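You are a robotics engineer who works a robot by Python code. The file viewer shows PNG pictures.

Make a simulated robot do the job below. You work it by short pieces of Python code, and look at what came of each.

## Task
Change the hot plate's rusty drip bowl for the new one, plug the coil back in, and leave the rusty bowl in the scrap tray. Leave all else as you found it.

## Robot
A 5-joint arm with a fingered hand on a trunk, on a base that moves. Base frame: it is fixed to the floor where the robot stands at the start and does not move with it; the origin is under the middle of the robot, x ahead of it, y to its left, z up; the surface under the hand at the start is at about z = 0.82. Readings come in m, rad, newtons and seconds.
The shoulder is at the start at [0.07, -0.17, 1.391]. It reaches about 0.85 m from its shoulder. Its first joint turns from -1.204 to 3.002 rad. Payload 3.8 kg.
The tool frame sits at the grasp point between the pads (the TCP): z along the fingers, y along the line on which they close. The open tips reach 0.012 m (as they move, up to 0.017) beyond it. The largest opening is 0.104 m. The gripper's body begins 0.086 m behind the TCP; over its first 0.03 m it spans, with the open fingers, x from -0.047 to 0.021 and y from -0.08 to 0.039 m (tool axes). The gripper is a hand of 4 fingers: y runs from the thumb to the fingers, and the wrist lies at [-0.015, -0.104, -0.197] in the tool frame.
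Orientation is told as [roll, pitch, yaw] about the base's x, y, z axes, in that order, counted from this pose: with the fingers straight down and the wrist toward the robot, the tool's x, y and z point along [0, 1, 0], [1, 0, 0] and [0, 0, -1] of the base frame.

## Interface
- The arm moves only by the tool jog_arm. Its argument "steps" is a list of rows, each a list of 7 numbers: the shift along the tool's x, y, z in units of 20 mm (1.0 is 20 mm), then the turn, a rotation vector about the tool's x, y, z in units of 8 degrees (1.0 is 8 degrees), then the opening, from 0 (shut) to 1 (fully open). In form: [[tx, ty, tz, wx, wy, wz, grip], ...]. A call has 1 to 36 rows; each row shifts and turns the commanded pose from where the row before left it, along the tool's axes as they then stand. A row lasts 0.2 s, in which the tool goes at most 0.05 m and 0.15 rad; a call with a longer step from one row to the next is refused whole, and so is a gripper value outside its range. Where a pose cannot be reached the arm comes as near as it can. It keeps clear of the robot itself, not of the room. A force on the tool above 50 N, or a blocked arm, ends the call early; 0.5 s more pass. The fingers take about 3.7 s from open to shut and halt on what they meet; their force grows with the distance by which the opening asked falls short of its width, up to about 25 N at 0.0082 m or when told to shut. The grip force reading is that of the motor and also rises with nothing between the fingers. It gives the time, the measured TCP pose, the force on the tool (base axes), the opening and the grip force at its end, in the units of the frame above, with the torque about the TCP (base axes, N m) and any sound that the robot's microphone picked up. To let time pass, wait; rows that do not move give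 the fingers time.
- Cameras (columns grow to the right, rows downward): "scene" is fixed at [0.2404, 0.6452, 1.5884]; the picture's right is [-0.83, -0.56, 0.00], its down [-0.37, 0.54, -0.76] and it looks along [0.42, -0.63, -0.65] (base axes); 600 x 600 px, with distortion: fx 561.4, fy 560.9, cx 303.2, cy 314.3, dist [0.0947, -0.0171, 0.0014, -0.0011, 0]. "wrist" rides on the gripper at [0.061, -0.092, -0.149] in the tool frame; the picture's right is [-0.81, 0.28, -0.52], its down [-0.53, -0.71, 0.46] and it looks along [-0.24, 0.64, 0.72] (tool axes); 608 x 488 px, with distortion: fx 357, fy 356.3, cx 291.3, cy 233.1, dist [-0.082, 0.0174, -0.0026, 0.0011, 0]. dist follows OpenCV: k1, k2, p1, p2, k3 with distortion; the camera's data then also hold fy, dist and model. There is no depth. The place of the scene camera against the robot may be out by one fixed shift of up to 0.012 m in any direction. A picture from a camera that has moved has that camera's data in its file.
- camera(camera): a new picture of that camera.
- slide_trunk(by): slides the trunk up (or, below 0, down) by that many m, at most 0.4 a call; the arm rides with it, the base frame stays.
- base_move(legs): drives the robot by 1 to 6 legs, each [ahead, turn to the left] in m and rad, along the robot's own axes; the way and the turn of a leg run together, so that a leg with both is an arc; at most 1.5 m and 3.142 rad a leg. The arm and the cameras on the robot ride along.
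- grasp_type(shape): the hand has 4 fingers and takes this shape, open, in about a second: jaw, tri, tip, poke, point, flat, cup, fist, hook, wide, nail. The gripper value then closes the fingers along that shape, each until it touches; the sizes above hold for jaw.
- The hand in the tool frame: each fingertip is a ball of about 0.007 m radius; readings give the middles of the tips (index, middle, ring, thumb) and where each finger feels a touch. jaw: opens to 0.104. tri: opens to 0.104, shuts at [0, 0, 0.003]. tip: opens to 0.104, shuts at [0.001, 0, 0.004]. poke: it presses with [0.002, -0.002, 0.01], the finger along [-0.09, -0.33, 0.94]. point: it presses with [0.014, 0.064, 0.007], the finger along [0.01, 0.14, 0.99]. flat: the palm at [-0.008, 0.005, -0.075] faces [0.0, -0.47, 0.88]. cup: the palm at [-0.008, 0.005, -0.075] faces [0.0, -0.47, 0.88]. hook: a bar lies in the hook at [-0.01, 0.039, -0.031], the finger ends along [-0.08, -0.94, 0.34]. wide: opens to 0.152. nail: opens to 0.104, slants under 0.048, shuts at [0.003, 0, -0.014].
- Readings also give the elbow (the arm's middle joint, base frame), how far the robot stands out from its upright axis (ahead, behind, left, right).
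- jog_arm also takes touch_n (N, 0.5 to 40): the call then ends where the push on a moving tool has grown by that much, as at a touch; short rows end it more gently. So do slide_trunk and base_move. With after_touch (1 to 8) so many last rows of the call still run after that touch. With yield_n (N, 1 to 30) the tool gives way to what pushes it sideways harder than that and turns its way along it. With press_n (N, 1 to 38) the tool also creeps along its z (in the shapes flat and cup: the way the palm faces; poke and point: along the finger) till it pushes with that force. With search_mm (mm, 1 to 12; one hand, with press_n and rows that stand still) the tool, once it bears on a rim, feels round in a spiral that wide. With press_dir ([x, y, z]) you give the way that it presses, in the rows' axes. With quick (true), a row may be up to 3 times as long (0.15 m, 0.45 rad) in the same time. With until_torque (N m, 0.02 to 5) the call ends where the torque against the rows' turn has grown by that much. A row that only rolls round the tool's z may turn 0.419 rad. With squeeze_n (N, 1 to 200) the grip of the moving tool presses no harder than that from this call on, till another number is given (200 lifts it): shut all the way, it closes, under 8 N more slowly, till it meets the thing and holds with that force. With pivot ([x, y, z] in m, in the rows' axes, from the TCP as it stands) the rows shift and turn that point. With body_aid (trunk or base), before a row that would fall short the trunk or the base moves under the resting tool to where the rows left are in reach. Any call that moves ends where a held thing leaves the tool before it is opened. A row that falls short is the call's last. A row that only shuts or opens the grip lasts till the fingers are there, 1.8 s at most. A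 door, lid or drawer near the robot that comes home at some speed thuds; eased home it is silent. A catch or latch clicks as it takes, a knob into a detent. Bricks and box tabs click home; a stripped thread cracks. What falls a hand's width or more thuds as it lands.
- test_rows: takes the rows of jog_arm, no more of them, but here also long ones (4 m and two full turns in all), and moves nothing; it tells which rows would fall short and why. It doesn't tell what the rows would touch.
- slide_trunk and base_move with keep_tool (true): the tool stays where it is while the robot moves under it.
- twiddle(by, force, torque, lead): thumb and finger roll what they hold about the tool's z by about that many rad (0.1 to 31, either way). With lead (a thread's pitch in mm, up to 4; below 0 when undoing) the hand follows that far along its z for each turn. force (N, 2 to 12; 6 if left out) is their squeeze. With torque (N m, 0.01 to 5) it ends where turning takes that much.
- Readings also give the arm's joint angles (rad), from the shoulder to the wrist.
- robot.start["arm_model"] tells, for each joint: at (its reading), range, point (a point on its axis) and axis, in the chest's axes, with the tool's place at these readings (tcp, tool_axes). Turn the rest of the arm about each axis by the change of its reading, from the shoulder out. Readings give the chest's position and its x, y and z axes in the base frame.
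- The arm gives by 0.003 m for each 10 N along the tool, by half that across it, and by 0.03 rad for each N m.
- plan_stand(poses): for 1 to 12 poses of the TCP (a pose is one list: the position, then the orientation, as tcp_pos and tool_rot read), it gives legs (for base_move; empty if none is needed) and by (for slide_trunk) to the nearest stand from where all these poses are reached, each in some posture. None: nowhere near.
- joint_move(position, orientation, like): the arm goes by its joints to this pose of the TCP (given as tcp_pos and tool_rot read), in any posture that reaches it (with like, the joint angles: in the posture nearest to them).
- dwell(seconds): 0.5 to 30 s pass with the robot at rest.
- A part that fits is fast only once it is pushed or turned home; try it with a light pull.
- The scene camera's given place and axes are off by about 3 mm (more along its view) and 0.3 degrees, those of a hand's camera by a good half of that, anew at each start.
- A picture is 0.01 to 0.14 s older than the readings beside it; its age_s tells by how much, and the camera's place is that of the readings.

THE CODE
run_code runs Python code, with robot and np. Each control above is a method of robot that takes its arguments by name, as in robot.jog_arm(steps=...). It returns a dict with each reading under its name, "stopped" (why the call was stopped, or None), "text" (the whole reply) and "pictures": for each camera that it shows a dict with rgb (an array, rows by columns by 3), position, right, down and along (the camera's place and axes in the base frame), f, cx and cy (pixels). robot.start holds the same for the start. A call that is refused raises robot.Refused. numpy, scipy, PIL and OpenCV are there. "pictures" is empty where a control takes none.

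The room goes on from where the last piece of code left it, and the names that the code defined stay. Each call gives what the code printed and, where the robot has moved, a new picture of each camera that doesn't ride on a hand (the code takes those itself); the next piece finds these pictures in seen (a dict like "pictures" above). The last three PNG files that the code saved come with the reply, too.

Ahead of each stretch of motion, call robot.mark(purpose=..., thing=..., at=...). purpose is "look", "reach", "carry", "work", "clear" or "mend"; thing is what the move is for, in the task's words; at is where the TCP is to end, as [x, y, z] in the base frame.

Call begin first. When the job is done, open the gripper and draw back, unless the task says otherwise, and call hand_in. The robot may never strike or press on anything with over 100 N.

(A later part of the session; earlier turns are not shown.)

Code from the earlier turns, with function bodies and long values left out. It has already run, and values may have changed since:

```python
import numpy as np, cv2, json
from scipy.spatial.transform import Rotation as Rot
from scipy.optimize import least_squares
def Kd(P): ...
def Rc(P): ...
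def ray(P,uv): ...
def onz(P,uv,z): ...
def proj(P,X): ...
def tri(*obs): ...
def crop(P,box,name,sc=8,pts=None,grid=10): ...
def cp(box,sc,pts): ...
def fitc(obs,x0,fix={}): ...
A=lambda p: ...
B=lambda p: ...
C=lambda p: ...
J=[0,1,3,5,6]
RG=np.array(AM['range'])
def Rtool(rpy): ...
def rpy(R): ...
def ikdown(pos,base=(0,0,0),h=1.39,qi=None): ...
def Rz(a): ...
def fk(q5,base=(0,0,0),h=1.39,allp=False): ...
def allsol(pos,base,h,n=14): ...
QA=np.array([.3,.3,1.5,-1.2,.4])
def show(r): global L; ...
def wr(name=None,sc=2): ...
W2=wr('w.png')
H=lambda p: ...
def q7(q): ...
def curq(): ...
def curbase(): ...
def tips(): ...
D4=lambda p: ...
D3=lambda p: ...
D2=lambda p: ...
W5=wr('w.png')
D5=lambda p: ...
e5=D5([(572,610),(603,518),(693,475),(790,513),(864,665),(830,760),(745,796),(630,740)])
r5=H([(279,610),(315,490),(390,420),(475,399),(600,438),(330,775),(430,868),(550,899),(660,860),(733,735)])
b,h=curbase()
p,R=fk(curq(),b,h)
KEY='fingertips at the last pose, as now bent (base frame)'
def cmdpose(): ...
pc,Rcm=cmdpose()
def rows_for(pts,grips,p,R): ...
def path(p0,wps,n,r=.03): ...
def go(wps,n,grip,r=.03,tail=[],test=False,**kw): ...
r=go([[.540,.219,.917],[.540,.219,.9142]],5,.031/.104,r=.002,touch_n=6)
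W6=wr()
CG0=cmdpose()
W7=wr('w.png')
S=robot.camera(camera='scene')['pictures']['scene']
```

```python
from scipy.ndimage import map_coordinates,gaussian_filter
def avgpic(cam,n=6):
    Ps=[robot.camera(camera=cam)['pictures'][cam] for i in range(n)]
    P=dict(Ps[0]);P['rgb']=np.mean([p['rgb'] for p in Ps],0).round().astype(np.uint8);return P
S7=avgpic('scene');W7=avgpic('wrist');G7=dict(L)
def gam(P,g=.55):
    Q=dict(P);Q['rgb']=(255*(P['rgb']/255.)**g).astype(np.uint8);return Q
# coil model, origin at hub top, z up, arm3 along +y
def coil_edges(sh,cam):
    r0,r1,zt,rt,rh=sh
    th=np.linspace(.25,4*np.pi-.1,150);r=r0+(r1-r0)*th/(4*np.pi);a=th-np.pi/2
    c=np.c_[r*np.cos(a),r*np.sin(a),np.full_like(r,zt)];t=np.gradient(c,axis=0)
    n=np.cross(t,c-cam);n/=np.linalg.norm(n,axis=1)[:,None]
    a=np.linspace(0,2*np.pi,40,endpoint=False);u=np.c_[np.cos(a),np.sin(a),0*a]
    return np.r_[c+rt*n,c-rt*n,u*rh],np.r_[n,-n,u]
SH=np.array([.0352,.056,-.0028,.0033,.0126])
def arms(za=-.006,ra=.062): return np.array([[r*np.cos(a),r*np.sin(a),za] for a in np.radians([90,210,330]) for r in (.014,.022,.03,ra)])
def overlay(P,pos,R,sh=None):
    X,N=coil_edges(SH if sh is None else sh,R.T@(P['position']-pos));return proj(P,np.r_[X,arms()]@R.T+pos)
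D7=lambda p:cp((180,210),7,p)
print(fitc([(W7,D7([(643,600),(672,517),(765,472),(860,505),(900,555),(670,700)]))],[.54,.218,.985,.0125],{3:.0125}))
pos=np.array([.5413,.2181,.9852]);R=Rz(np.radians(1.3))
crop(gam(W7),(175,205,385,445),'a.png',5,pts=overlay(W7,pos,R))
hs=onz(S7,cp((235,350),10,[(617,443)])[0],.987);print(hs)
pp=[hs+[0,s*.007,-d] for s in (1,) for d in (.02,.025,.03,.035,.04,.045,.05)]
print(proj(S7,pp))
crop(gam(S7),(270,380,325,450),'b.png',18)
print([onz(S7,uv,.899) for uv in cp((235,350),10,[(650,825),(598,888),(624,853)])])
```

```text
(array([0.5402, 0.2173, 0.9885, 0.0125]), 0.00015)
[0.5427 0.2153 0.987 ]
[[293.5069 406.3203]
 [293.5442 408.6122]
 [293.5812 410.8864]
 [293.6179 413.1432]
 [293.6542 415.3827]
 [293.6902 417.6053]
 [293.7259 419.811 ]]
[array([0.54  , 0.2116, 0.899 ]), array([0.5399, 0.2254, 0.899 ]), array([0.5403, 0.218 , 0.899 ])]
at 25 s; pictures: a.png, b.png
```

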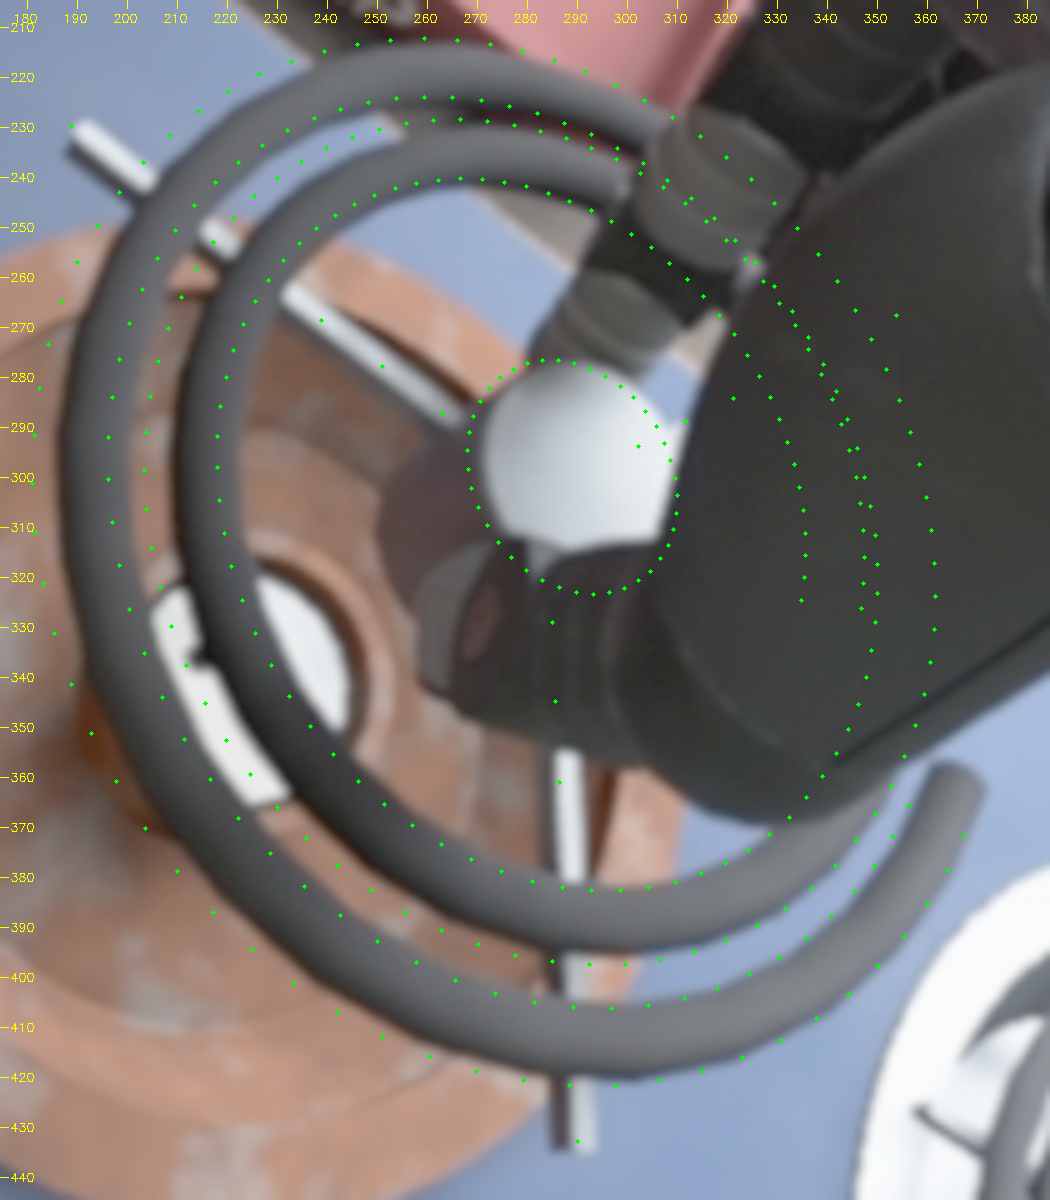

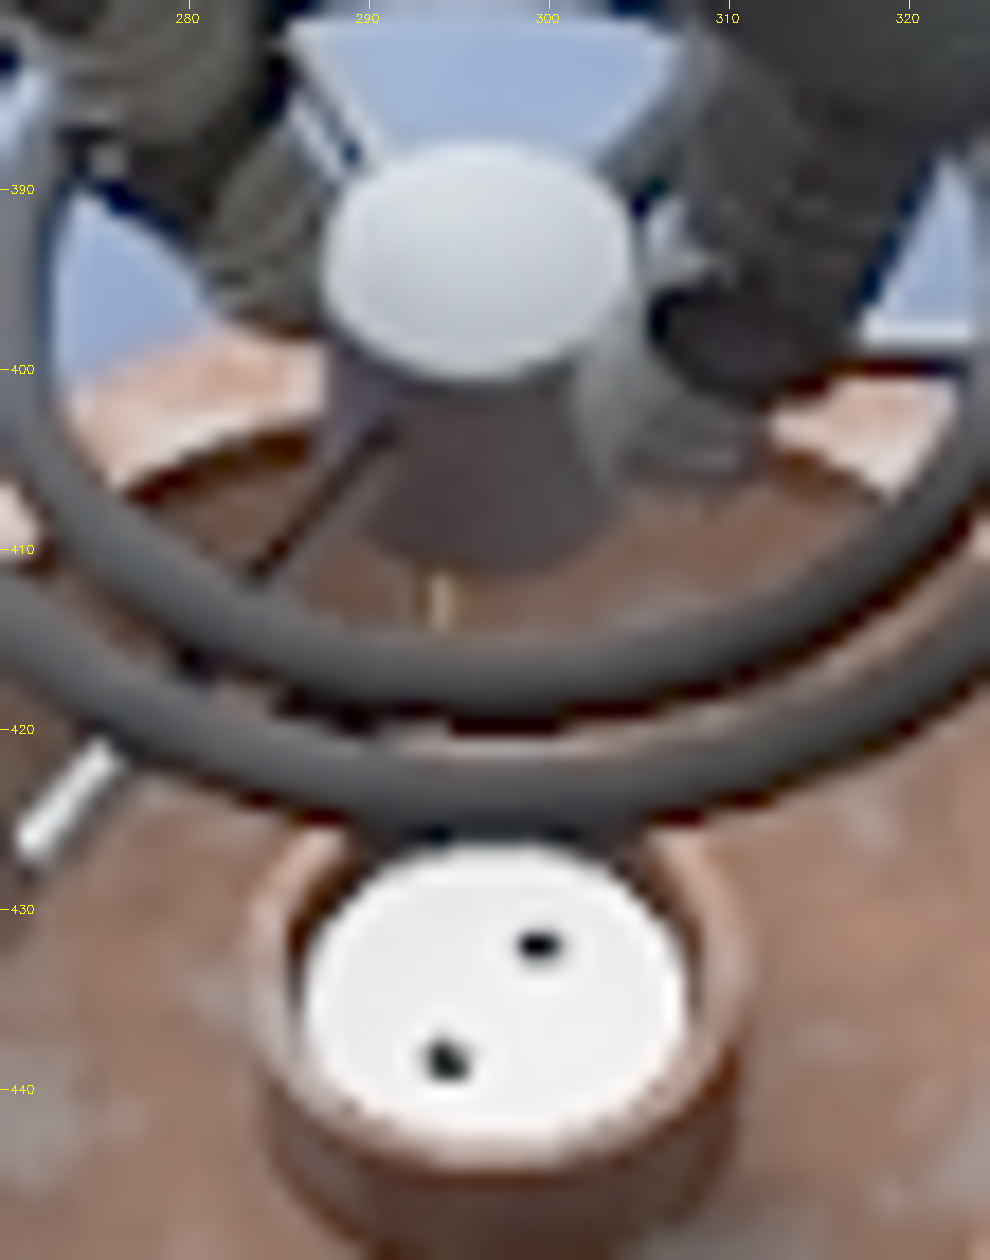

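```python
HANDM=np.zeros((488,608),np.uint8)
cv2.fillPoly(HANDM,[np.array([(360,150),(312,218),(298,232),(292,250),(278,268),(279,277),(296,276),(304,283),(306,290),(303,309),(272,308),(252,324),(250,350),(262,363),(300,378),(322,380),(345,370),(356,355),(420,318),(608,488),(608,150)],np.int32)],1)
def fitcoil(P,pos,R,sh=None,free='pose',its=(5,4,3,2,2),mask=HANDM,extra=[]):
    sh=SH.copy() if sh is None else sh.copy();pos=np.array(pos,float)
    G=gaussian_filter((P['rgb'].astype(float)/255).max(2)**.6,.5)
    for w in its:
        cam=R.T@(P['position']-pos);X,N=coil_edges(sh,cam)
        u=proj(P,X@R.T+pos);n=proj(P,(X+N*5e-4)@R.T+pos)-u
        t=np.r_[np.gradient(u[:150],axis=0),np.gradient(u[150:300],axis=0),np.gradient(u[300:],axis=0)];m=np.c_[t[:,1],-t[:,0]];m/=np.linalg.norm(m,axis=1)[:,None];n=m*np.sign((m*n).sum(1))[:,None]
        ss=np.arange(-w,w+.01,.2);Q=u[:,None]+ss[None,:,None]*n[:,None]
        sm=lambda Q:map_coordinates(G,[Q[...,1],Q[...,0]],order=3,mode='nearest')
        g=sm(Q+.7*n[:,None])-sm(Q-.7*n[:,None]);g[300:]*=-1
        k=g.argmax(1);ok=(g.max(1)>.03)&(k>0)&(k<len(ss)-1)&(u[:,0]>3)&(u[:,1]>3)&(u[:,0]<G.shape[1]-3)&(u[:,1]<G.shape[0]-3)
        if mask is not None: ok&=mask[np.clip(u[:,1],0,487).astype(int),np.clip(u[:,0],0,607).astype(int)]==0
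        tg=u+ss[k][:,None]*n
        def un(x):
            if free=='pose': return pos+x[:3],Rot.from_rotvec(x[3:6]*20).as_matrix()@R,sh
            return pos+x[:3],Rz(x[3]*20)@R,sh+np.array([x[4],0,x[5],x[6],x[7]])
        def res(x):
            p_,R_,s_=un(x);X_,_=coil_edges(s_,cam);r=((proj(P,X_@R_.T+p_)-tg)*n).sum(1)[ok]
            ex=[]
            for ang,uv in extra:
                a=np.radians(ang);e=proj(P,np.array([[q*np.cos(a),q*np.sin(a),s_[2]-.0028] for q in (.013,.062)])@R_.T+p_);d=e[1]-e[0];d/=np.linalg.norm(d)
                v=np.array(uv)-e[0];ex+=[v[0]*d[1]-v[1]*d[0]]*6
            return np.r_[r,ex]
        o=least_squares(res,np.zeros(6 if free=='pose' else 8),loss='soft_l1',f_scale=.4,x_scale=1e-3);pos,R,sh=un(o.x)
    return pos,R,sh,(int(ok.sum()),round(float(np.median(abs(o.fun))),2))
E7=lambda p:cp((175,205),5,p)
ex7=[(90,u) for u in E7([(85,132),(148,180),(293,294),(450,410)])]+[(210,u) for u in E7([(567,760),(573,872),(584,1145)])]
pos7,R7,SH,st=fitcoil(W7,[.5398,.2175,.987],Rz(.02),free='shape',extra=ex7);print(pos7,np.degrees(Rot.from_matrix(R7).as_euler('xyz')),SH,st)
f=fitcoil(W7,pos7,R7,extra=ex7);print(f[0],np.degrees(Rot.from_matrix(f[1]).as_euler('xyz')),f[3])
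crop(gam(W7),(175,205,385,445),'a.png',5,pts=overlay(W7,pos7,R7))
Rt7=Rtool(G7['tool_rot']);PIN=Rt7.T@(pos7-G7['tcp_pos']);RIN=Rt7.T@R7;print(PIN,RIN)
print('board edge',[onz(W2,uv,.836) for uv in H([(254,335),(400,590),(480,722),(560,850),(640,973)])])
print('plate edge',[onz(W2,uv,.903) for uv in H([(215,375),(340,600),(440,770),(560,965)])])
```

```text
[0.5431 0.2163 0.9843] [0.    0.    1.051] [ 0.0346  0.056  -0.004   0.0033  0.0126] (189, 0.31)
[0.5431 0.2163 0.9843] [-0.2879 -0.1984  0.9598] (190, 0.22)
[-0.0019  0.0022 -0.0004] [[-0.1382  0.9904  0.001 ]
 [ 0.9904  0.1382  0.003 ]
 [ 0.0028  0.0014 -1.    ]]
board edge [array([0.6841, 0.3626, 0.836 ]), array([0.6875, 0.1987, 0.836 ]), array([0.6898, 0.1204, 0.836 ]), array([0.6921, 0.0463, 0.836 ]), array([ 0.6949, -0.0251,  0.836 ])]
plate edge [array([0.6293, 0.3047, 0.903 ]), array([0.6316, 0.1953, 0.903 ]), array([0.6335, 0.119 , 0.903 ]), array([0.6357, 0.0339, 0.903 ])]
at 25 s; pictures: a.png
```

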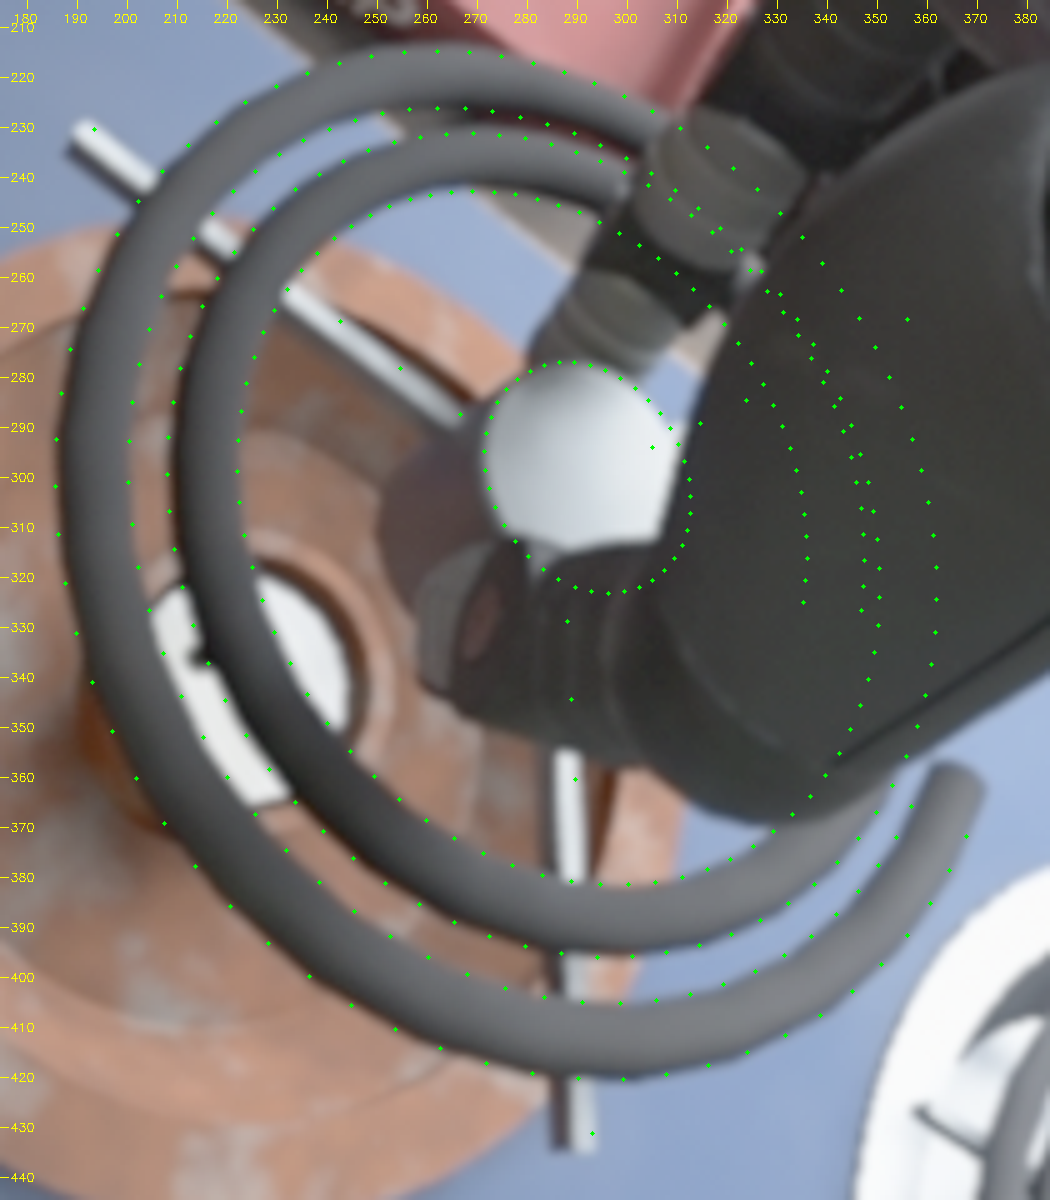

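```python
SH=SH*.055/.056
pos7,R7,SH,st=fitcoil(W7,W7['position']+(pos7-W7['position'])*.055/.056,R7,free='shape',extra=ex7,its=(2,2));print(pos7,SH,st)
PIN=Rt7.T@(pos7-G7['tcp_pos']);RIN=Rt7.T@R7;print(PIN)
th=np.linspace(0,4*np.pi,400);rr=SH[0]+(SH[1]-SH[0])*th/(4*np.pi);RING=np.c_[rr*np.sin(th),-rr*np.cos(th),np.full(400,SH[2])]
ARM=np.array([[r*np.cos(a),r*np.sin(a),-.0118] for a in np.radians([90,210,330]) for r in np.linspace(.013,.062,30)])
COM=np.array([-.002,0,-.007])
def height(R,cx,d,step=.016,edge=.690):
    pins=np.array([[0,.007,-d+.002],[0,-.007,-d+.002]]);X=np.r_[pins,ARM,RING]@R.T;rad=np.r_[.002,.002,np.zeros(90),np.full(400,SH[3])]
    x=X[:,0]-X[0,0]+cx;need=np.where(x<edge,step,0)+rad-X[:,2];z=need.max()
    return z,z+(R@COM)[2],[round(1e3*(z-v),1) for v in (need[0],need[1],need[2:92].max(),need[92:].max())],x[2:92].min(),x[92:].min()
for d in (.039,.043):
  for cx in (.738,):
    a=np.arange(-14,14,.25);b=np.arange(-30,-8,.25)
    Hh=np.array([[height(Rot.from_rotvec(np.radians([i,j,0])).as_matrix()@Rz(np.radians(-10)),cx,d)[1] for j in b] for i in a])
    for i in range(0,len(a),8):
        j=Hh[i].argmin();R=Rot.from_rotvec(np.radians([a[i],b[j],0])).as_matrix()@Rz(np.radians(-10));print(d,a[i],b[j],np.round(Hh[i,j],4),height(R,cx,d)[2:])
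```

```text
[0.5412 0.2171 0.987 ] [ 0.034   0.055  -0.004   0.0032  0.0123] (189, 0.34)
[-0.0007  0.0005 -0.0031]
0.039 -14.0 -11.5 0.0315 ([np.float64(0.0), np.float64(2.8), np.float64(5.0), np.float64(0.1)], np.float64(0.6740541916226791), np.float64(0.6784367020115251))
0.039 -12.0 -12.75 0.0313 ([np.float64(0.0), np.float64(2.3), np.float64(2.8), np.float64(0.0)], np.float64(0.6738141289922621), np.float64(0.677978955315955))
0.039 -10.0 -13.75 0.0311 ([np.float64(0.0), np.float64(1.8), np.float64(0.9), np.float64(0.1)], np.float64(0.6736803078220577), np.float64(0.6776426413443939))
0.039 -8.0 -13.75 0.031 ([np.float64(0.0), np.float64(1.3), np.float64(0.0), np.float64(1.0)], np.float64(0.6737873052369165), np.float64(0.6776674226958129))
0.039 -6.0 -13.0 0.0311 ([np.float64(0.0), np.float64(0.9), np.float64(0.0), np.float64(2.4)], np.float64(0.6740560454670124), np.float64(0.6779578038670521))
0.039 -4.0 -12.0 0.0311 ([np.float64(0.0), np.float64(0.4), np.float64(0.2), np.float64(3.8)], np.float64(0.6743829957545443), np.float64(0.6783506816090903))
0.039 -2.0 -11.25 0.031 ([np.float64(0.0), np.float64(0.0), np.float64(0.1), np.float64(4.8)], np.float64(0.6746549781251495), np.float64(0.6786629933086076))
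0.039 0.0 -10.75 0.0313 ([np.float64(0.5), np.float64(0.0), np.float64(0.1), np.float64(5.6)], np.float64(0.6748669031241754), np.float64(0.6788858844534164))
0.039 2.0 -10.25 0.0316 ([np.float64(0.9), np.float64(0.0), np.float64(0.1), np.float64(6.1)], np.float64(0.6750768535304841), np.float64(0.6791128413110167))
0.039 4.0 -9.75 0.0319 ([np.float64(1.4), np.float64(0.0), np.float64(0.1), np.float64(6.2)], np.float64(0.675284549563277), np.float64(0.6793426629250061))
0.039 6.0 -9.25 0.0321 ([np.float64(1.8), np.float64(0.0), np.float64(0.1), np.float64(5.8)], np.float64(0.6754897151782371), np.float64(0.6795726062160631))
0.039 8.0 -8.75 0.0322 ([np.float64(2.3), np.float64(0.0), np.float64(0.0), np.float64(5.2)], np.float64(0.6756920784280124), np.float64(0.6798061178777749))
0.039 10.0 -8.25 0.0324 ([np.float64(2.8), np.float64(0.1), np.float64(0.0), np.float64(4.7)], np.float64(0.6758913718169103), np.float64(0.6800428577293123))
0.039 12.0 -8.25 0.0331 ([np.float64(3.9), np.float64(0.7), np.float64(0.0), np.float64(4.4)], np.float64(0.6759685876540074), np.float64(0.6800713011229804))
0.043 -14.0 -15.75 0.0344 ([np.float64(0.0), np.float64(2.6), np.float64(4.0), np.float64(0.1)], np.float64(0.6719653357987422), np.float64(0.6758492814483079))
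0.043 -12.0 -17.0 0.0342 ([np.float64(0.0), np.float64(2.1), np.float64(1.8), np.float64(0.1)], np.float64(0.6717747456045535), np.float64(0.6754132990971727))
0.043 -10.0 -17.75 0.034 ([np.float64(0.0), np.float64(1.6), np.float64(0.1), np.float64(0.2)], np.float64(0.6717393612821866), np.float64(0.6751846426766795))
0.043 -8.0 -17.0 0.0342 ([np.float64(0.0), np.float64(1.2), np.float64(0.2), np.float64(1.7)], np.float64(0.6720319134619019), np.float64(0.6754765872367982))
0.043 -6.0 -16.25 0.0342 ([np.float64(0.0), np.float64(0.7), np.float64(0.2), np.float64(3.0)], np.float64(0.6723273374029278), np.float64(0.6757771739118835))
0.043 -4.0 -15.5 0.0343 ([np.float64(0.0), np.float64(0.3), np.float64(0.1), np.float64(4.1)], np.float64(0.6726251608062512), np.float64(0.676089104977809))
0.043 -2.0 -14.75 0.0344 ([np.float64(0.1), np.float64(0.0), np.float64(0.2), np.float64(5.1)], np.float64(0.6729249091844095), np.float64(0.6764118523736585))
0.043 0.0 -14.5 0.0347 ([np.float64(0.6), np.float64(0.0), np.float64(0.0), np.float64(5.7)], np.float64(0.6731068903706959), np.float64(0.676547657107302))
0.043 2.0 -14.0 0.035 ([np.float64(1.1), np.float64(0.0), np.float64(0.0), np.float64(6.3)], np.float64(0.673346591881485), np.float64(0.6767851804860091))
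0.043 4.0 -13.5 0.0353 ([np.float64(1.5), np.float64(0.0), np.float64(0.0), np.float64(6.5)], np.float64(0.6735850875273374), np.float64(0.6770229810870882))
0.043 6.0 -13.0 0.0355 ([np.float64(2.0), np.float64(0.0), np.float64(0.0), np.float64(6.4)], np.float64(0.6738220579254381), np.float64(0.6772641595083813))
0.043 8.0 -12.25 0.0357 ([np.float64(2.4), np.float64(0.0), np.float64(0.2), np.float64(6.2)], np.float64(0.6741172557334538), np.float64(0.6776147832400052))
0.043 10.0 -11.75 0.0359 ([np.float64(2.9), np.float64(0.0), np.float64(0.1), np.float64(5.6)], np.float64(0.6743503821995335), np.float64(0.6778666731011905))
0.043 12.0 -11.25 0.036 ([np.float64(3.3), np.float64(0.0), np.float64(0.0), np.float64(4.9)], np.float64(0.674580998878606), np.float64(0.6781225461624903))
at 25 s; pictures: none, as the robot has not moved
```

```python
def ikgen(pos,Rw,base,h,qi,off=np.zeros(3)):
    up=Rw.T@np.array([0,0,1.])
    def res(q):
        p,R=fk(q,base,h);return np.r_[p+R@off-pos,.3*(R@up-[0,0,1])]
    o=least_squares(res,np.clip(qi,RG[J,0]+1e-3,RG[J,1]-1e-3),bounds=(RG[J,0],RG[J,1]))
    p,R=fk(o.x,base,h);return o.x,np.linalg.norm(o.fun),Rot.from_matrix(R@Rw.T).as_rotvec()[2]
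def rows_poses(poses,grips):
    p,R=cmdpose();rows=[]
    for (X,Rn),g in zip(poses,grips):
        d=R.T@(np.array(X)-p)/.02;w=Rot.from_matrix(R.T@Rn).as_rotvec()/np.radians(8)
        rows.append([float(v) for v in (*d,*w,g)]);p=np.array(X);R=Rn
    return rows
def ease(n): u=np.arange(1,n+1)/n;return .75*(3*u*u-2*u**3)+.25*u
def run(rows,**kw):
    t=robot.test_rows(steps=rows)['text']
    if 'every row' not in t: print('TEST',t);return None
    return show(robot.jog_arm(steps=rows,**kw))
Rrest=Rot.from_rotvec(np.radians([-9.5,-16,0])).as_matrix()@Rz(np.radians(-10))
b,h=curbase()
for hf in (1.36,1.33,1.30):
  for yy in (.07,.10):
    q,e,psi=ikgen(np.array([.727,yy,.859]),Rrest@RIN.T,b,hf,QA,PIN);p,R,pts=fk(q,b,hf,True)
    print(hf,yy,q,round(e,4),np.degrees(psi).round(1),'elbow',pts[2],'wrist',pts[3],'cam',p+R@[.061,-.092,-.149])
```

```text
1.36 0.07 [-0.0093  0.654   1.3479 -0.5963  0.6608] 0.0 10.1 elbow [ 0.3159 -0.0422  1.0904] wrist [0.5708 0.0609 1.0152] cam [0.5883 0.1322 0.9616]
1.36 0.1 [ 0.0273  0.6025  1.3567 -0.6104  0.5858] 0.0 12.5 elbow [ 0.3165 -0.0249  1.0813] wrist [0.5713 0.0845 1.0152] cam [0.5858 0.1564 0.9616]
1.33 0.07 [-0.026   0.6955  1.4616 -0.7254  0.7233] 0.0 7.5 elbow [ 0.3185 -0.0538  1.0688] wrist [0.5706 0.0681 1.0152] cam [0.5912 0.1384 0.9616]
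1.33 0.1 [ 0.0134  0.6401  1.469  -0.7344  0.6402] 0.0 10.3 elbow [ 0.3189 -0.0357  1.0583] wrist [0.5709 0.0906 1.0152] cam [0.5881 0.1619 0.9616]
1.3 0.07 [-0.0269  0.7326  1.5606 -0.8616  0.7819] 0.0 4.2 elbow [ 0.3237 -0.0617  1.047 ] wrist [0.5707 0.0771 1.0152] cam [0.5954 0.1461 0.9616]
1.3 0.1 [ 0.0134  0.6744  1.5672 -0.8623  0.6913] 0.0 7.5 elbow [ 0.324  -0.0434  1.0354] wrist [0.5706 0.0982 1.0152] cam [0.5913 0.1686 0.9616]
at 25 s; pictures: none, as the robot has not moved
```

```python
HF=1.33
qpark,e,psi=ikgen(np.array([.726,.085,.859]),Rrest@RIN.T,b,HF,QA,PIN)
qc=curq();poses=[fk(qc+(qpark-qc)*u,b,h) for u in ease(11)]
print([p.round(3).tolist() for p,R in poses])
robot.mark(purpose='carry',thing='coil',at=fk(qpark,b,HF)[0].tolist())
r=run(rows_poses(poses,[0]*11))
if r and not r['stopped']:
    W8=wr('w0.png');S8=avgpic('scene',3)
    show(robot.slide_trunk(by=HF+.017-curbase()[1]))
W9=wr('w.png');S9=avgpic('scene',3)
crop(gam(S9,.7),(200,300,340,420),'b.png',9)
```

```text
[[0.547, 0.215, 0.983], [0.561, 0.209, 0.98], [0.579, 0.199, 0.976], [0.6, 0.187, 0.973], [0.623, 0.172, 0.971], [0.647, 0.155, 0.971], [0.67, 0.137, 0.972], [0.69, 0.12, 0.975], [0.707, 0.104, 0.978], [0.719, 0.092, 0.982], [0.726, 0.085, 0.984]]
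clock: 28.0
tcp_pos: [0.7278, 0.0846, 0.9833]
tool_rot: [-0.157, -0.287, 0.144]
wrist_force: [0.7, -0.2, -1.5]
torque: [0.0, 0.01, 0.01]
grip_width: 0.0185
gripper_force: 24.8
shape: tip
fingertips: [[0.0002, 0.0159, 0.0048], [-0.0079, -0.0022, -0.0577], [-0.0251, -0.005, -0.064], [0.0013, -0.0171, 0.0033]]
touch: [[0.0001, 0.0129, 0.0034], -, -, [0.0003, -0.0132, 0.0038]]
joint angles: [-0.009, 0.667, 0.0, 1.468, 0.0, -0.728, 0.682]
elbow: [0.3196, -0.0437, 1.1932]
joints allow a turn about the tool's z of: [0.0, 0.0]
trunk travel left (down, up): [-0.913, 0.027]
robot x, y, heading: [0.0278, 0.2182, 0.589]
stands out: [0.547, 0.272, 0.309, 0.534]
chest position: [0.0265, 0.2162, 1.4581]
chest axes: [[0.8317, 0.5552, -0.0001], [-0.5552, 0.8317, 0.0005], [0.0003, -0.0004, 1.0]]
clock: 29.8
tcp_pos: [0.7279, 0.0845, 0.8735]
tool_rot: [-0.157, -0.287, 0.144]
wrist_force: [0.3, -0.4, -1.5]
torque: [-0.02, -0.02, -0.02]
grip_width: 0.0185
gripper_force: 25.1
shape: tip
fingertips: [[0.0002, 0.0159, 0.0048], [-0.0079, -0.0022, -0.0577], [-0.0251, -0.005, -0.064], [0.0013, -0.0171, 0.0033]]
touch: [[0.0004, 0.0126, 0.0043], -, -, [0.0002, -0.0128, 0.0028]]
joint angles: [-0.007, 0.667, 0.0, 1.463, 0.0, -0.726, 0.681]
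elbow: [0.3191, -0.0446, 1.0851]
trunk travel left (down, up): [-0.802, 0.138]
robot x, y, heading: [0.0278, 0.2182, 0.589]
stands out: [0.547, 0.272, 0.309, 0.534]
chest position: [0.0273, 0.2161, 1.3488]
chest axes: [[0.8317, 0.5552, 0.0], [-0.5552, 0.8317, 0.0003], [0.0002, -0.0002, 1.0]]
at 30 s; pictures: scene, w0.png, w.png, b.png
```

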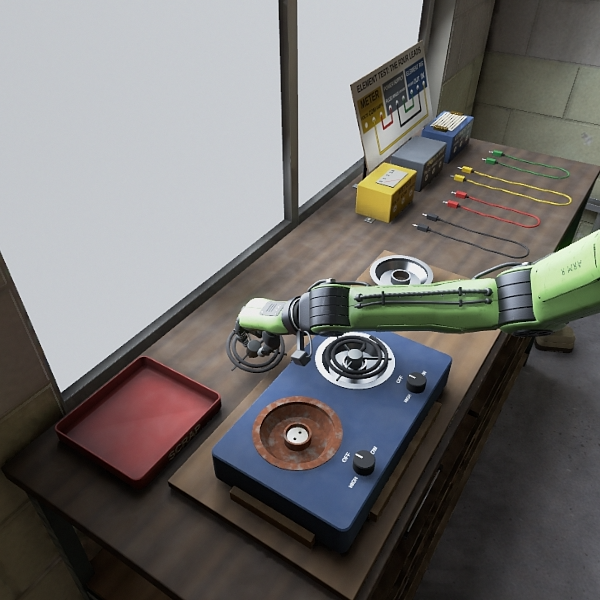

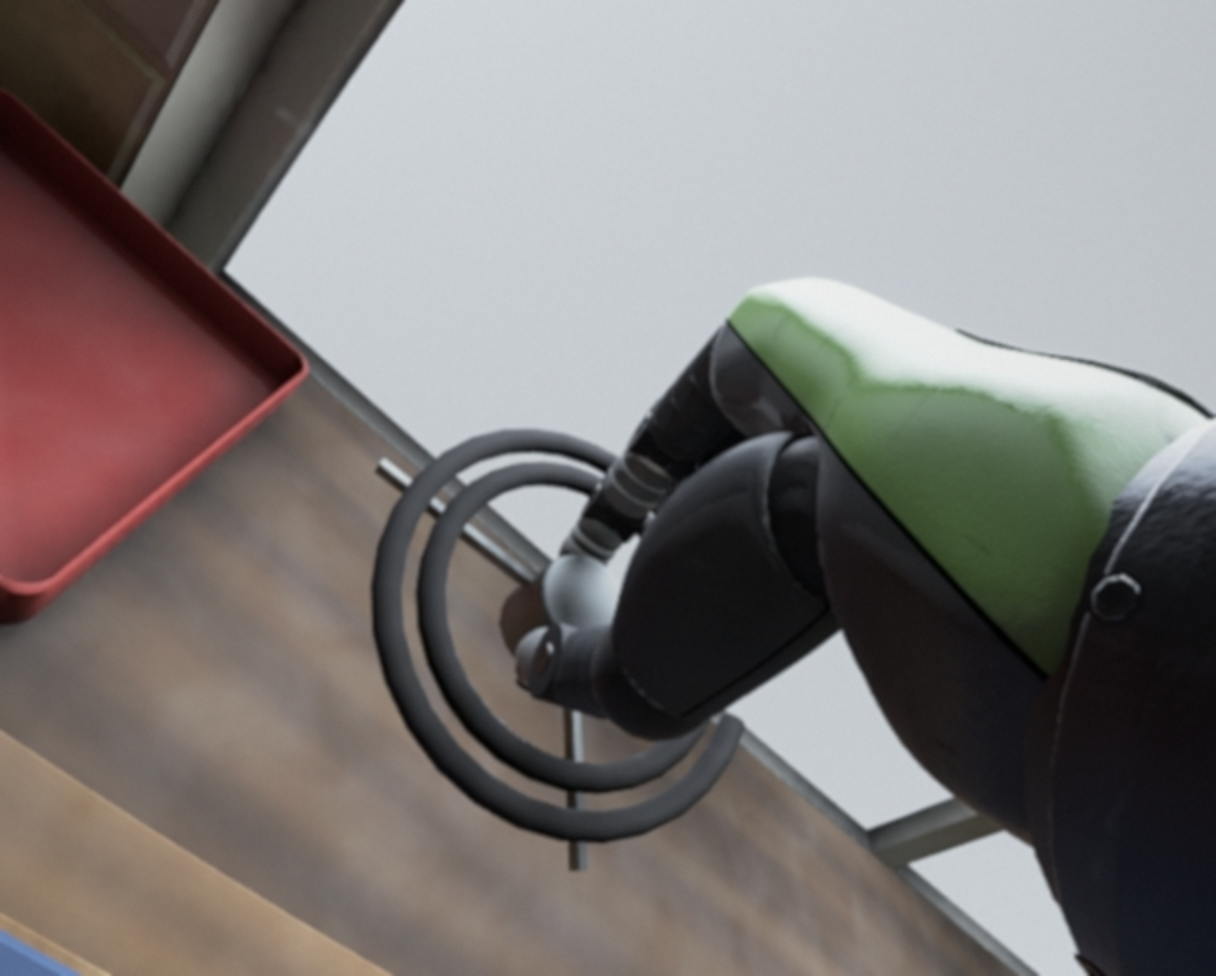

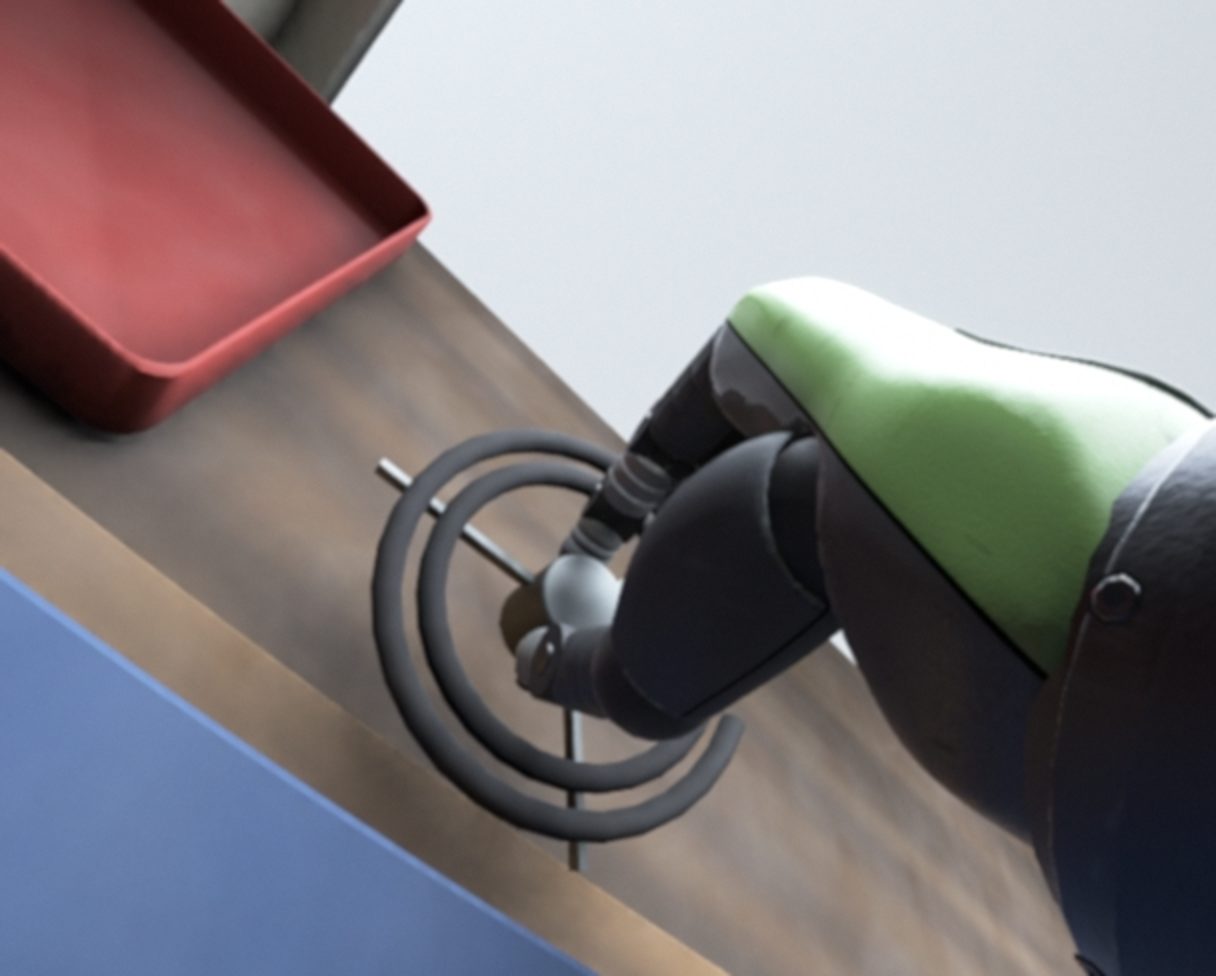

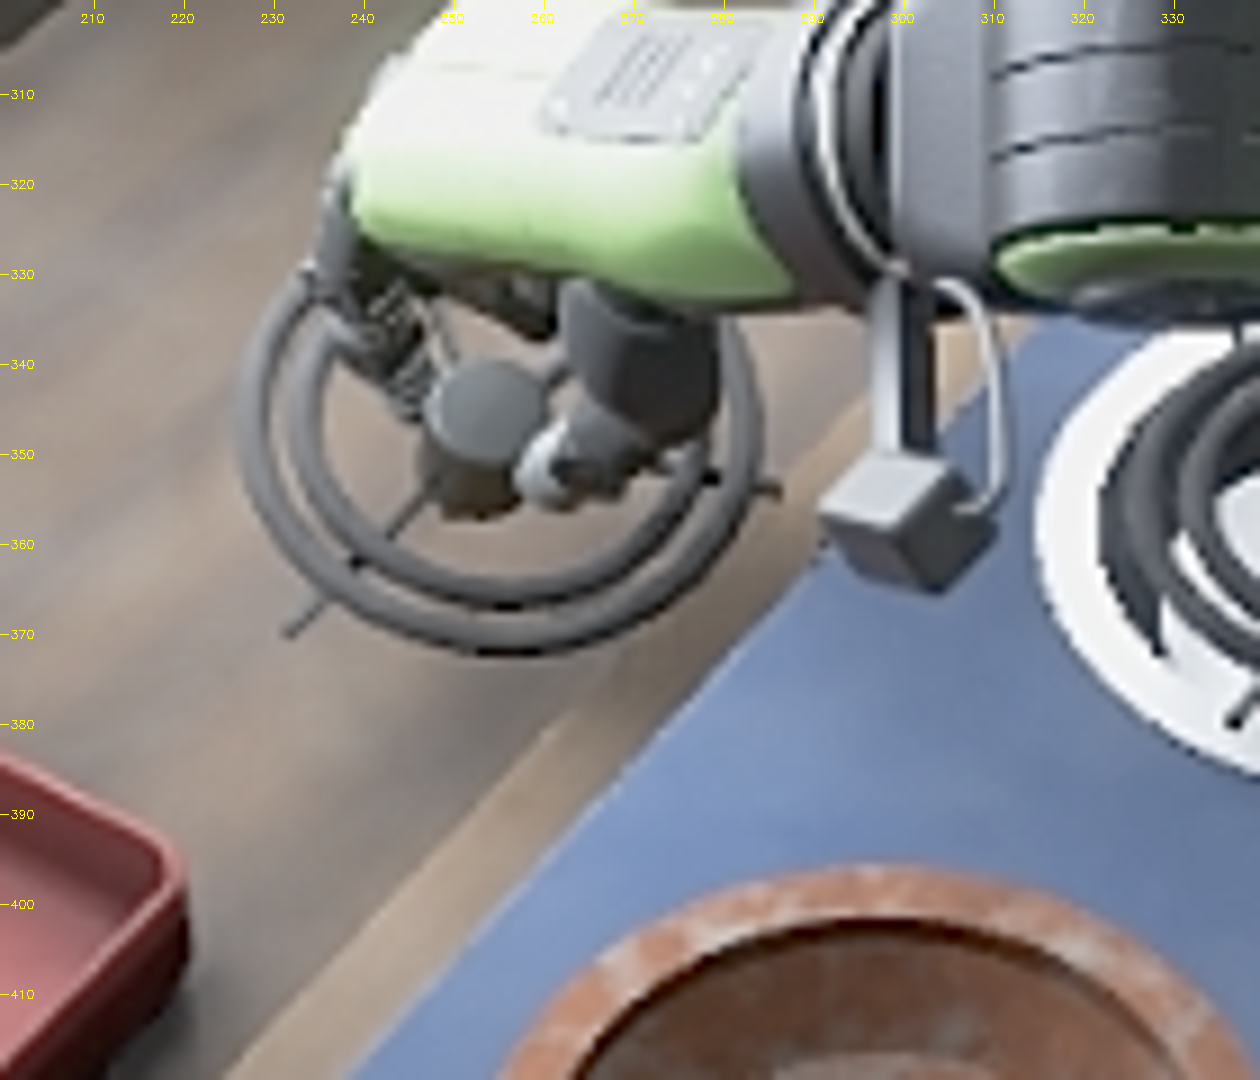

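```python
Rt=Rtool(L['tool_rot']);pc=np.array(L['tcp_pos'])+Rt@PIN;Rco=Rt@RIN
print('batten',[[onz(W8,uv,z).round(3).tolist() for uv in H([(2,913),(108,974)])] for z in (.846,.856)])
print('edge',[onz(W8,uv,.836) for uv in H([(2,731),(388,974)])],[onz(W9,uv,.836) for uv in H([(2,449),(720,972)])])
for n,X in (('arm',ARM),('ring',RING)):
    Y=X@Rco.T+pc;print(n,Y[Y[:,2].argmin()],Y[:,0].min())
pins=np.array([[0,.007,-d] for d in (.03,.035,.04,.045)])@Rco.T+pc;print(pins)
crop(W9,(220,265,320,355),'a.png',10,pts=proj(W9,pins))
```

```text
batten [[[0.649, 0.138, 0.846], [0.649, 0.106, 0.846]], [[0.646, 0.138, 0.856], [0.647, 0.108, 0.856]]]
edge [array([0.6874, 0.1712, 0.836 ]), array([0.6911, 0.0236, 0.836 ])] [array([0.6867, 0.2035, 0.836 ]), array([ 0.6916, -0.0195,  0.836 ])]
arm [0.6787 0.052  0.853 ] 0.6786710027331995
ring [0.6823 0.0999 0.8565] 0.6785780425571954
[[0.7366 0.0877 0.8475]
 [0.7381 0.0871 0.8428]
 [0.7396 0.0865 0.838 ]
 [0.7411 0.0859 0.8333]]
at 30 s; pictures: a.png
```

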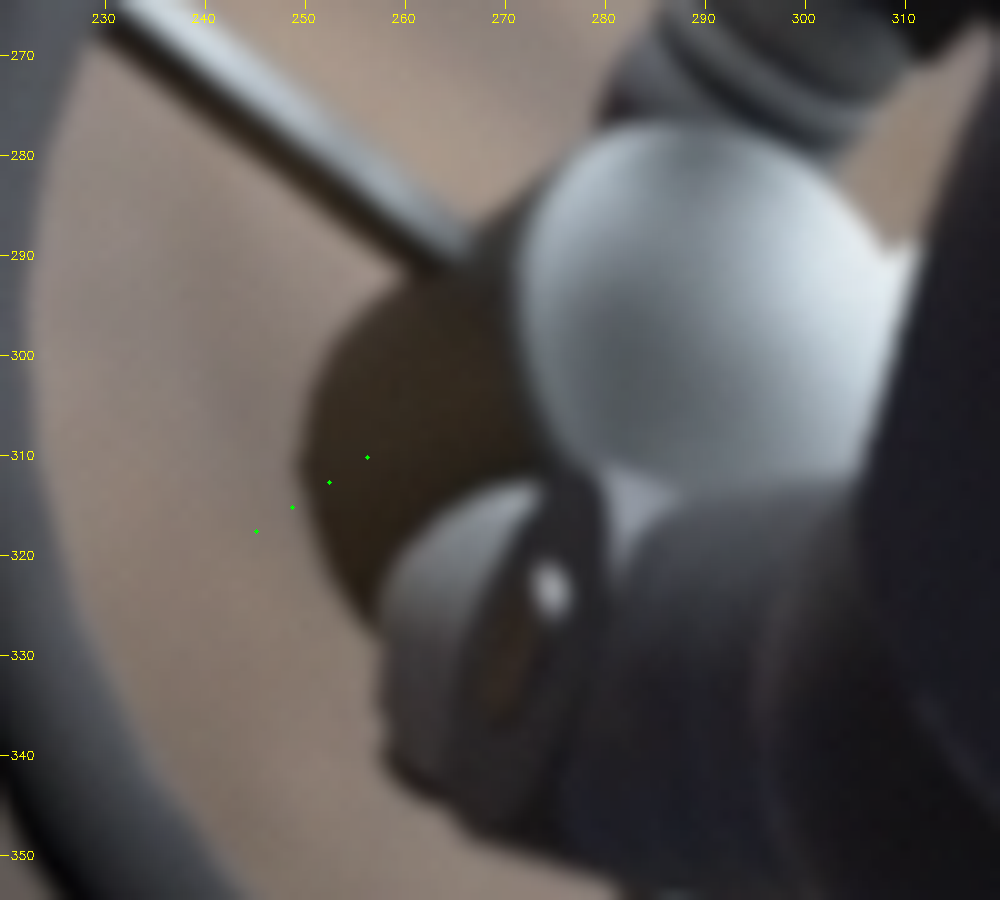

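```python
def restR(d,step):
    f=lambda x:Rot.from_rotvec(np.radians([x[0],x[1],0])).as_matrix()@Rz(np.radians(-10))
    def res(x):
        R=f(x);zp=(R@[0,.007,-d+.002])[2]-.002
        return [1e3*((ARM@R.T)[:,2].min()-zp-step),1e3*((RING@R.T)[:,2].min()-SH[3]-zp-step)]
    x=least_squares(res,[-9,-12]).x;return f(x),x
Rrest,x=restR(.036,.0155);print(x)
b,h=curbase()
q1,e,psi=ikgen(np.array([.726,.085,.862]),Rrest@RIN.T,b,h,curq(),PIN);print(q1,e,np.degrees(psi))
q2,e,psi=ikgen(np.array([.726,.085,.850]),Rrest@RIN.T,b,h,curq(),PIN)
qc=curq();poses=[fk(qc+(q1-qc)*u,b,h) for u in (.2,.5,.8,1)]+[fk(q1+(q2-q1)*u,b,h) for u in np.arange(1,9)/8]
r=run(rows_poses(poses,[0]*12),touch_n=2)
W10=wr('w.png');S10=avgpic('scene',3)
crop(gam(S10,.7),(200,300,340,420),'b.png',9)
def coilpose(W,init=None,name=None,**kw):
    Rt=Rtool(L['tool_rot']);p0,R0_=(np.array(L['tcp_pos'])+Rt@PIN,Rt@RIN) if init is None else init
    p,R,_,st=fitcoil(W,p0,R0_,**kw)
    print('coil',p,np.degrees(Rot.from_matrix(R).as_euler('xyz')).round(2),st,'in tool',Rt.T@(p-L['tcp_pos']),'rot vs first grip',np.degrees(Rot.from_matrix(Rt.T@R@RIN.T).as_rotvec()).round(2))
    print('low: pin',(R@[0,.007,-.036]+p),'arm',(ARM@R.T+p)[:,2].min(),'ring',(RING@R.T+p)[:,2].min()-SH[3])
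    if name:
        o=overlay(W,p,R);lo=np.maximum(o.min(0)-12,0).astype(int);hi=(o.max(0)+12).astype(int);crop(gam(W,.7),(*lo,*hi),name,int(1200/max(hi-lo)),pts=o)
    return p,R
coilpose(W10,name='a.png')
```

```text
[ -8.6626 -11.8596]
[ 0.052   0.6245  1.4102 -0.8199  0.683 ] 5.728149223825749e-09 4.109304116652465
clock: 32.1
tcp_pos: [0.7267, 0.0866, 0.8532]
tool_rot: [-0.143, -0.211, 0.059]
wrist_force: [-0.1, -0.4, 2.0]
torque: [-0.01, 0.06, -0.02]
grip_width: 0.0185
gripper_force: 24.9
shape: tip
fingertips: [[-0.0001, 0.0165, 0.0038], [-0.0079, -0.0022, -0.0577], [-0.0251, -0.005, -0.064], [-0.0001, -0.0171, 0.0036]]
touch: [[-0.0007, 0.0136, 0.0046], -, -, [-0.0008, -0.0119, 0.0033]]
joint angles: [0.059, 0.616, 0.0, 1.389, 0.0, -0.805, 0.67]
elbow: [0.3256, -0.0233, 1.0729]
joints allow a turn about the tool's z of: [0.0, 0.0]
trunk travel left (down, up): [-0.801, 0.139]
robot x, y, heading: [0.0278, 0.2182, 0.589]
stands out: [0.549, 0.272, 0.309, 0.534]
chest position: [0.0272, 0.2161, 1.3488]
chest axes: [[0.8317, 0.5552, 0.0001], [-0.5552, 0.8317, 0.0002], [0.0001, -0.0002, 1.0]]
stopped in row 9: the force on the tool changed by as much as was asked; the commanded pose now lies on the row's line, as far along as the tool got
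coil [0.6685 0.12   0.9085] [ -5.88 -20.98  68.91] (12, 0.44) in tool [ 0.0271 -0.0433 -0.0704] rot vs first grip [-17.31  20.04 -69.3 ]
low: pin [0.6701 0.1334 0.8744] arm 0.8813116264340736 ring 0.8823478296515003
at 32 s; pictures: scene, w.png, b.png, a.png
```

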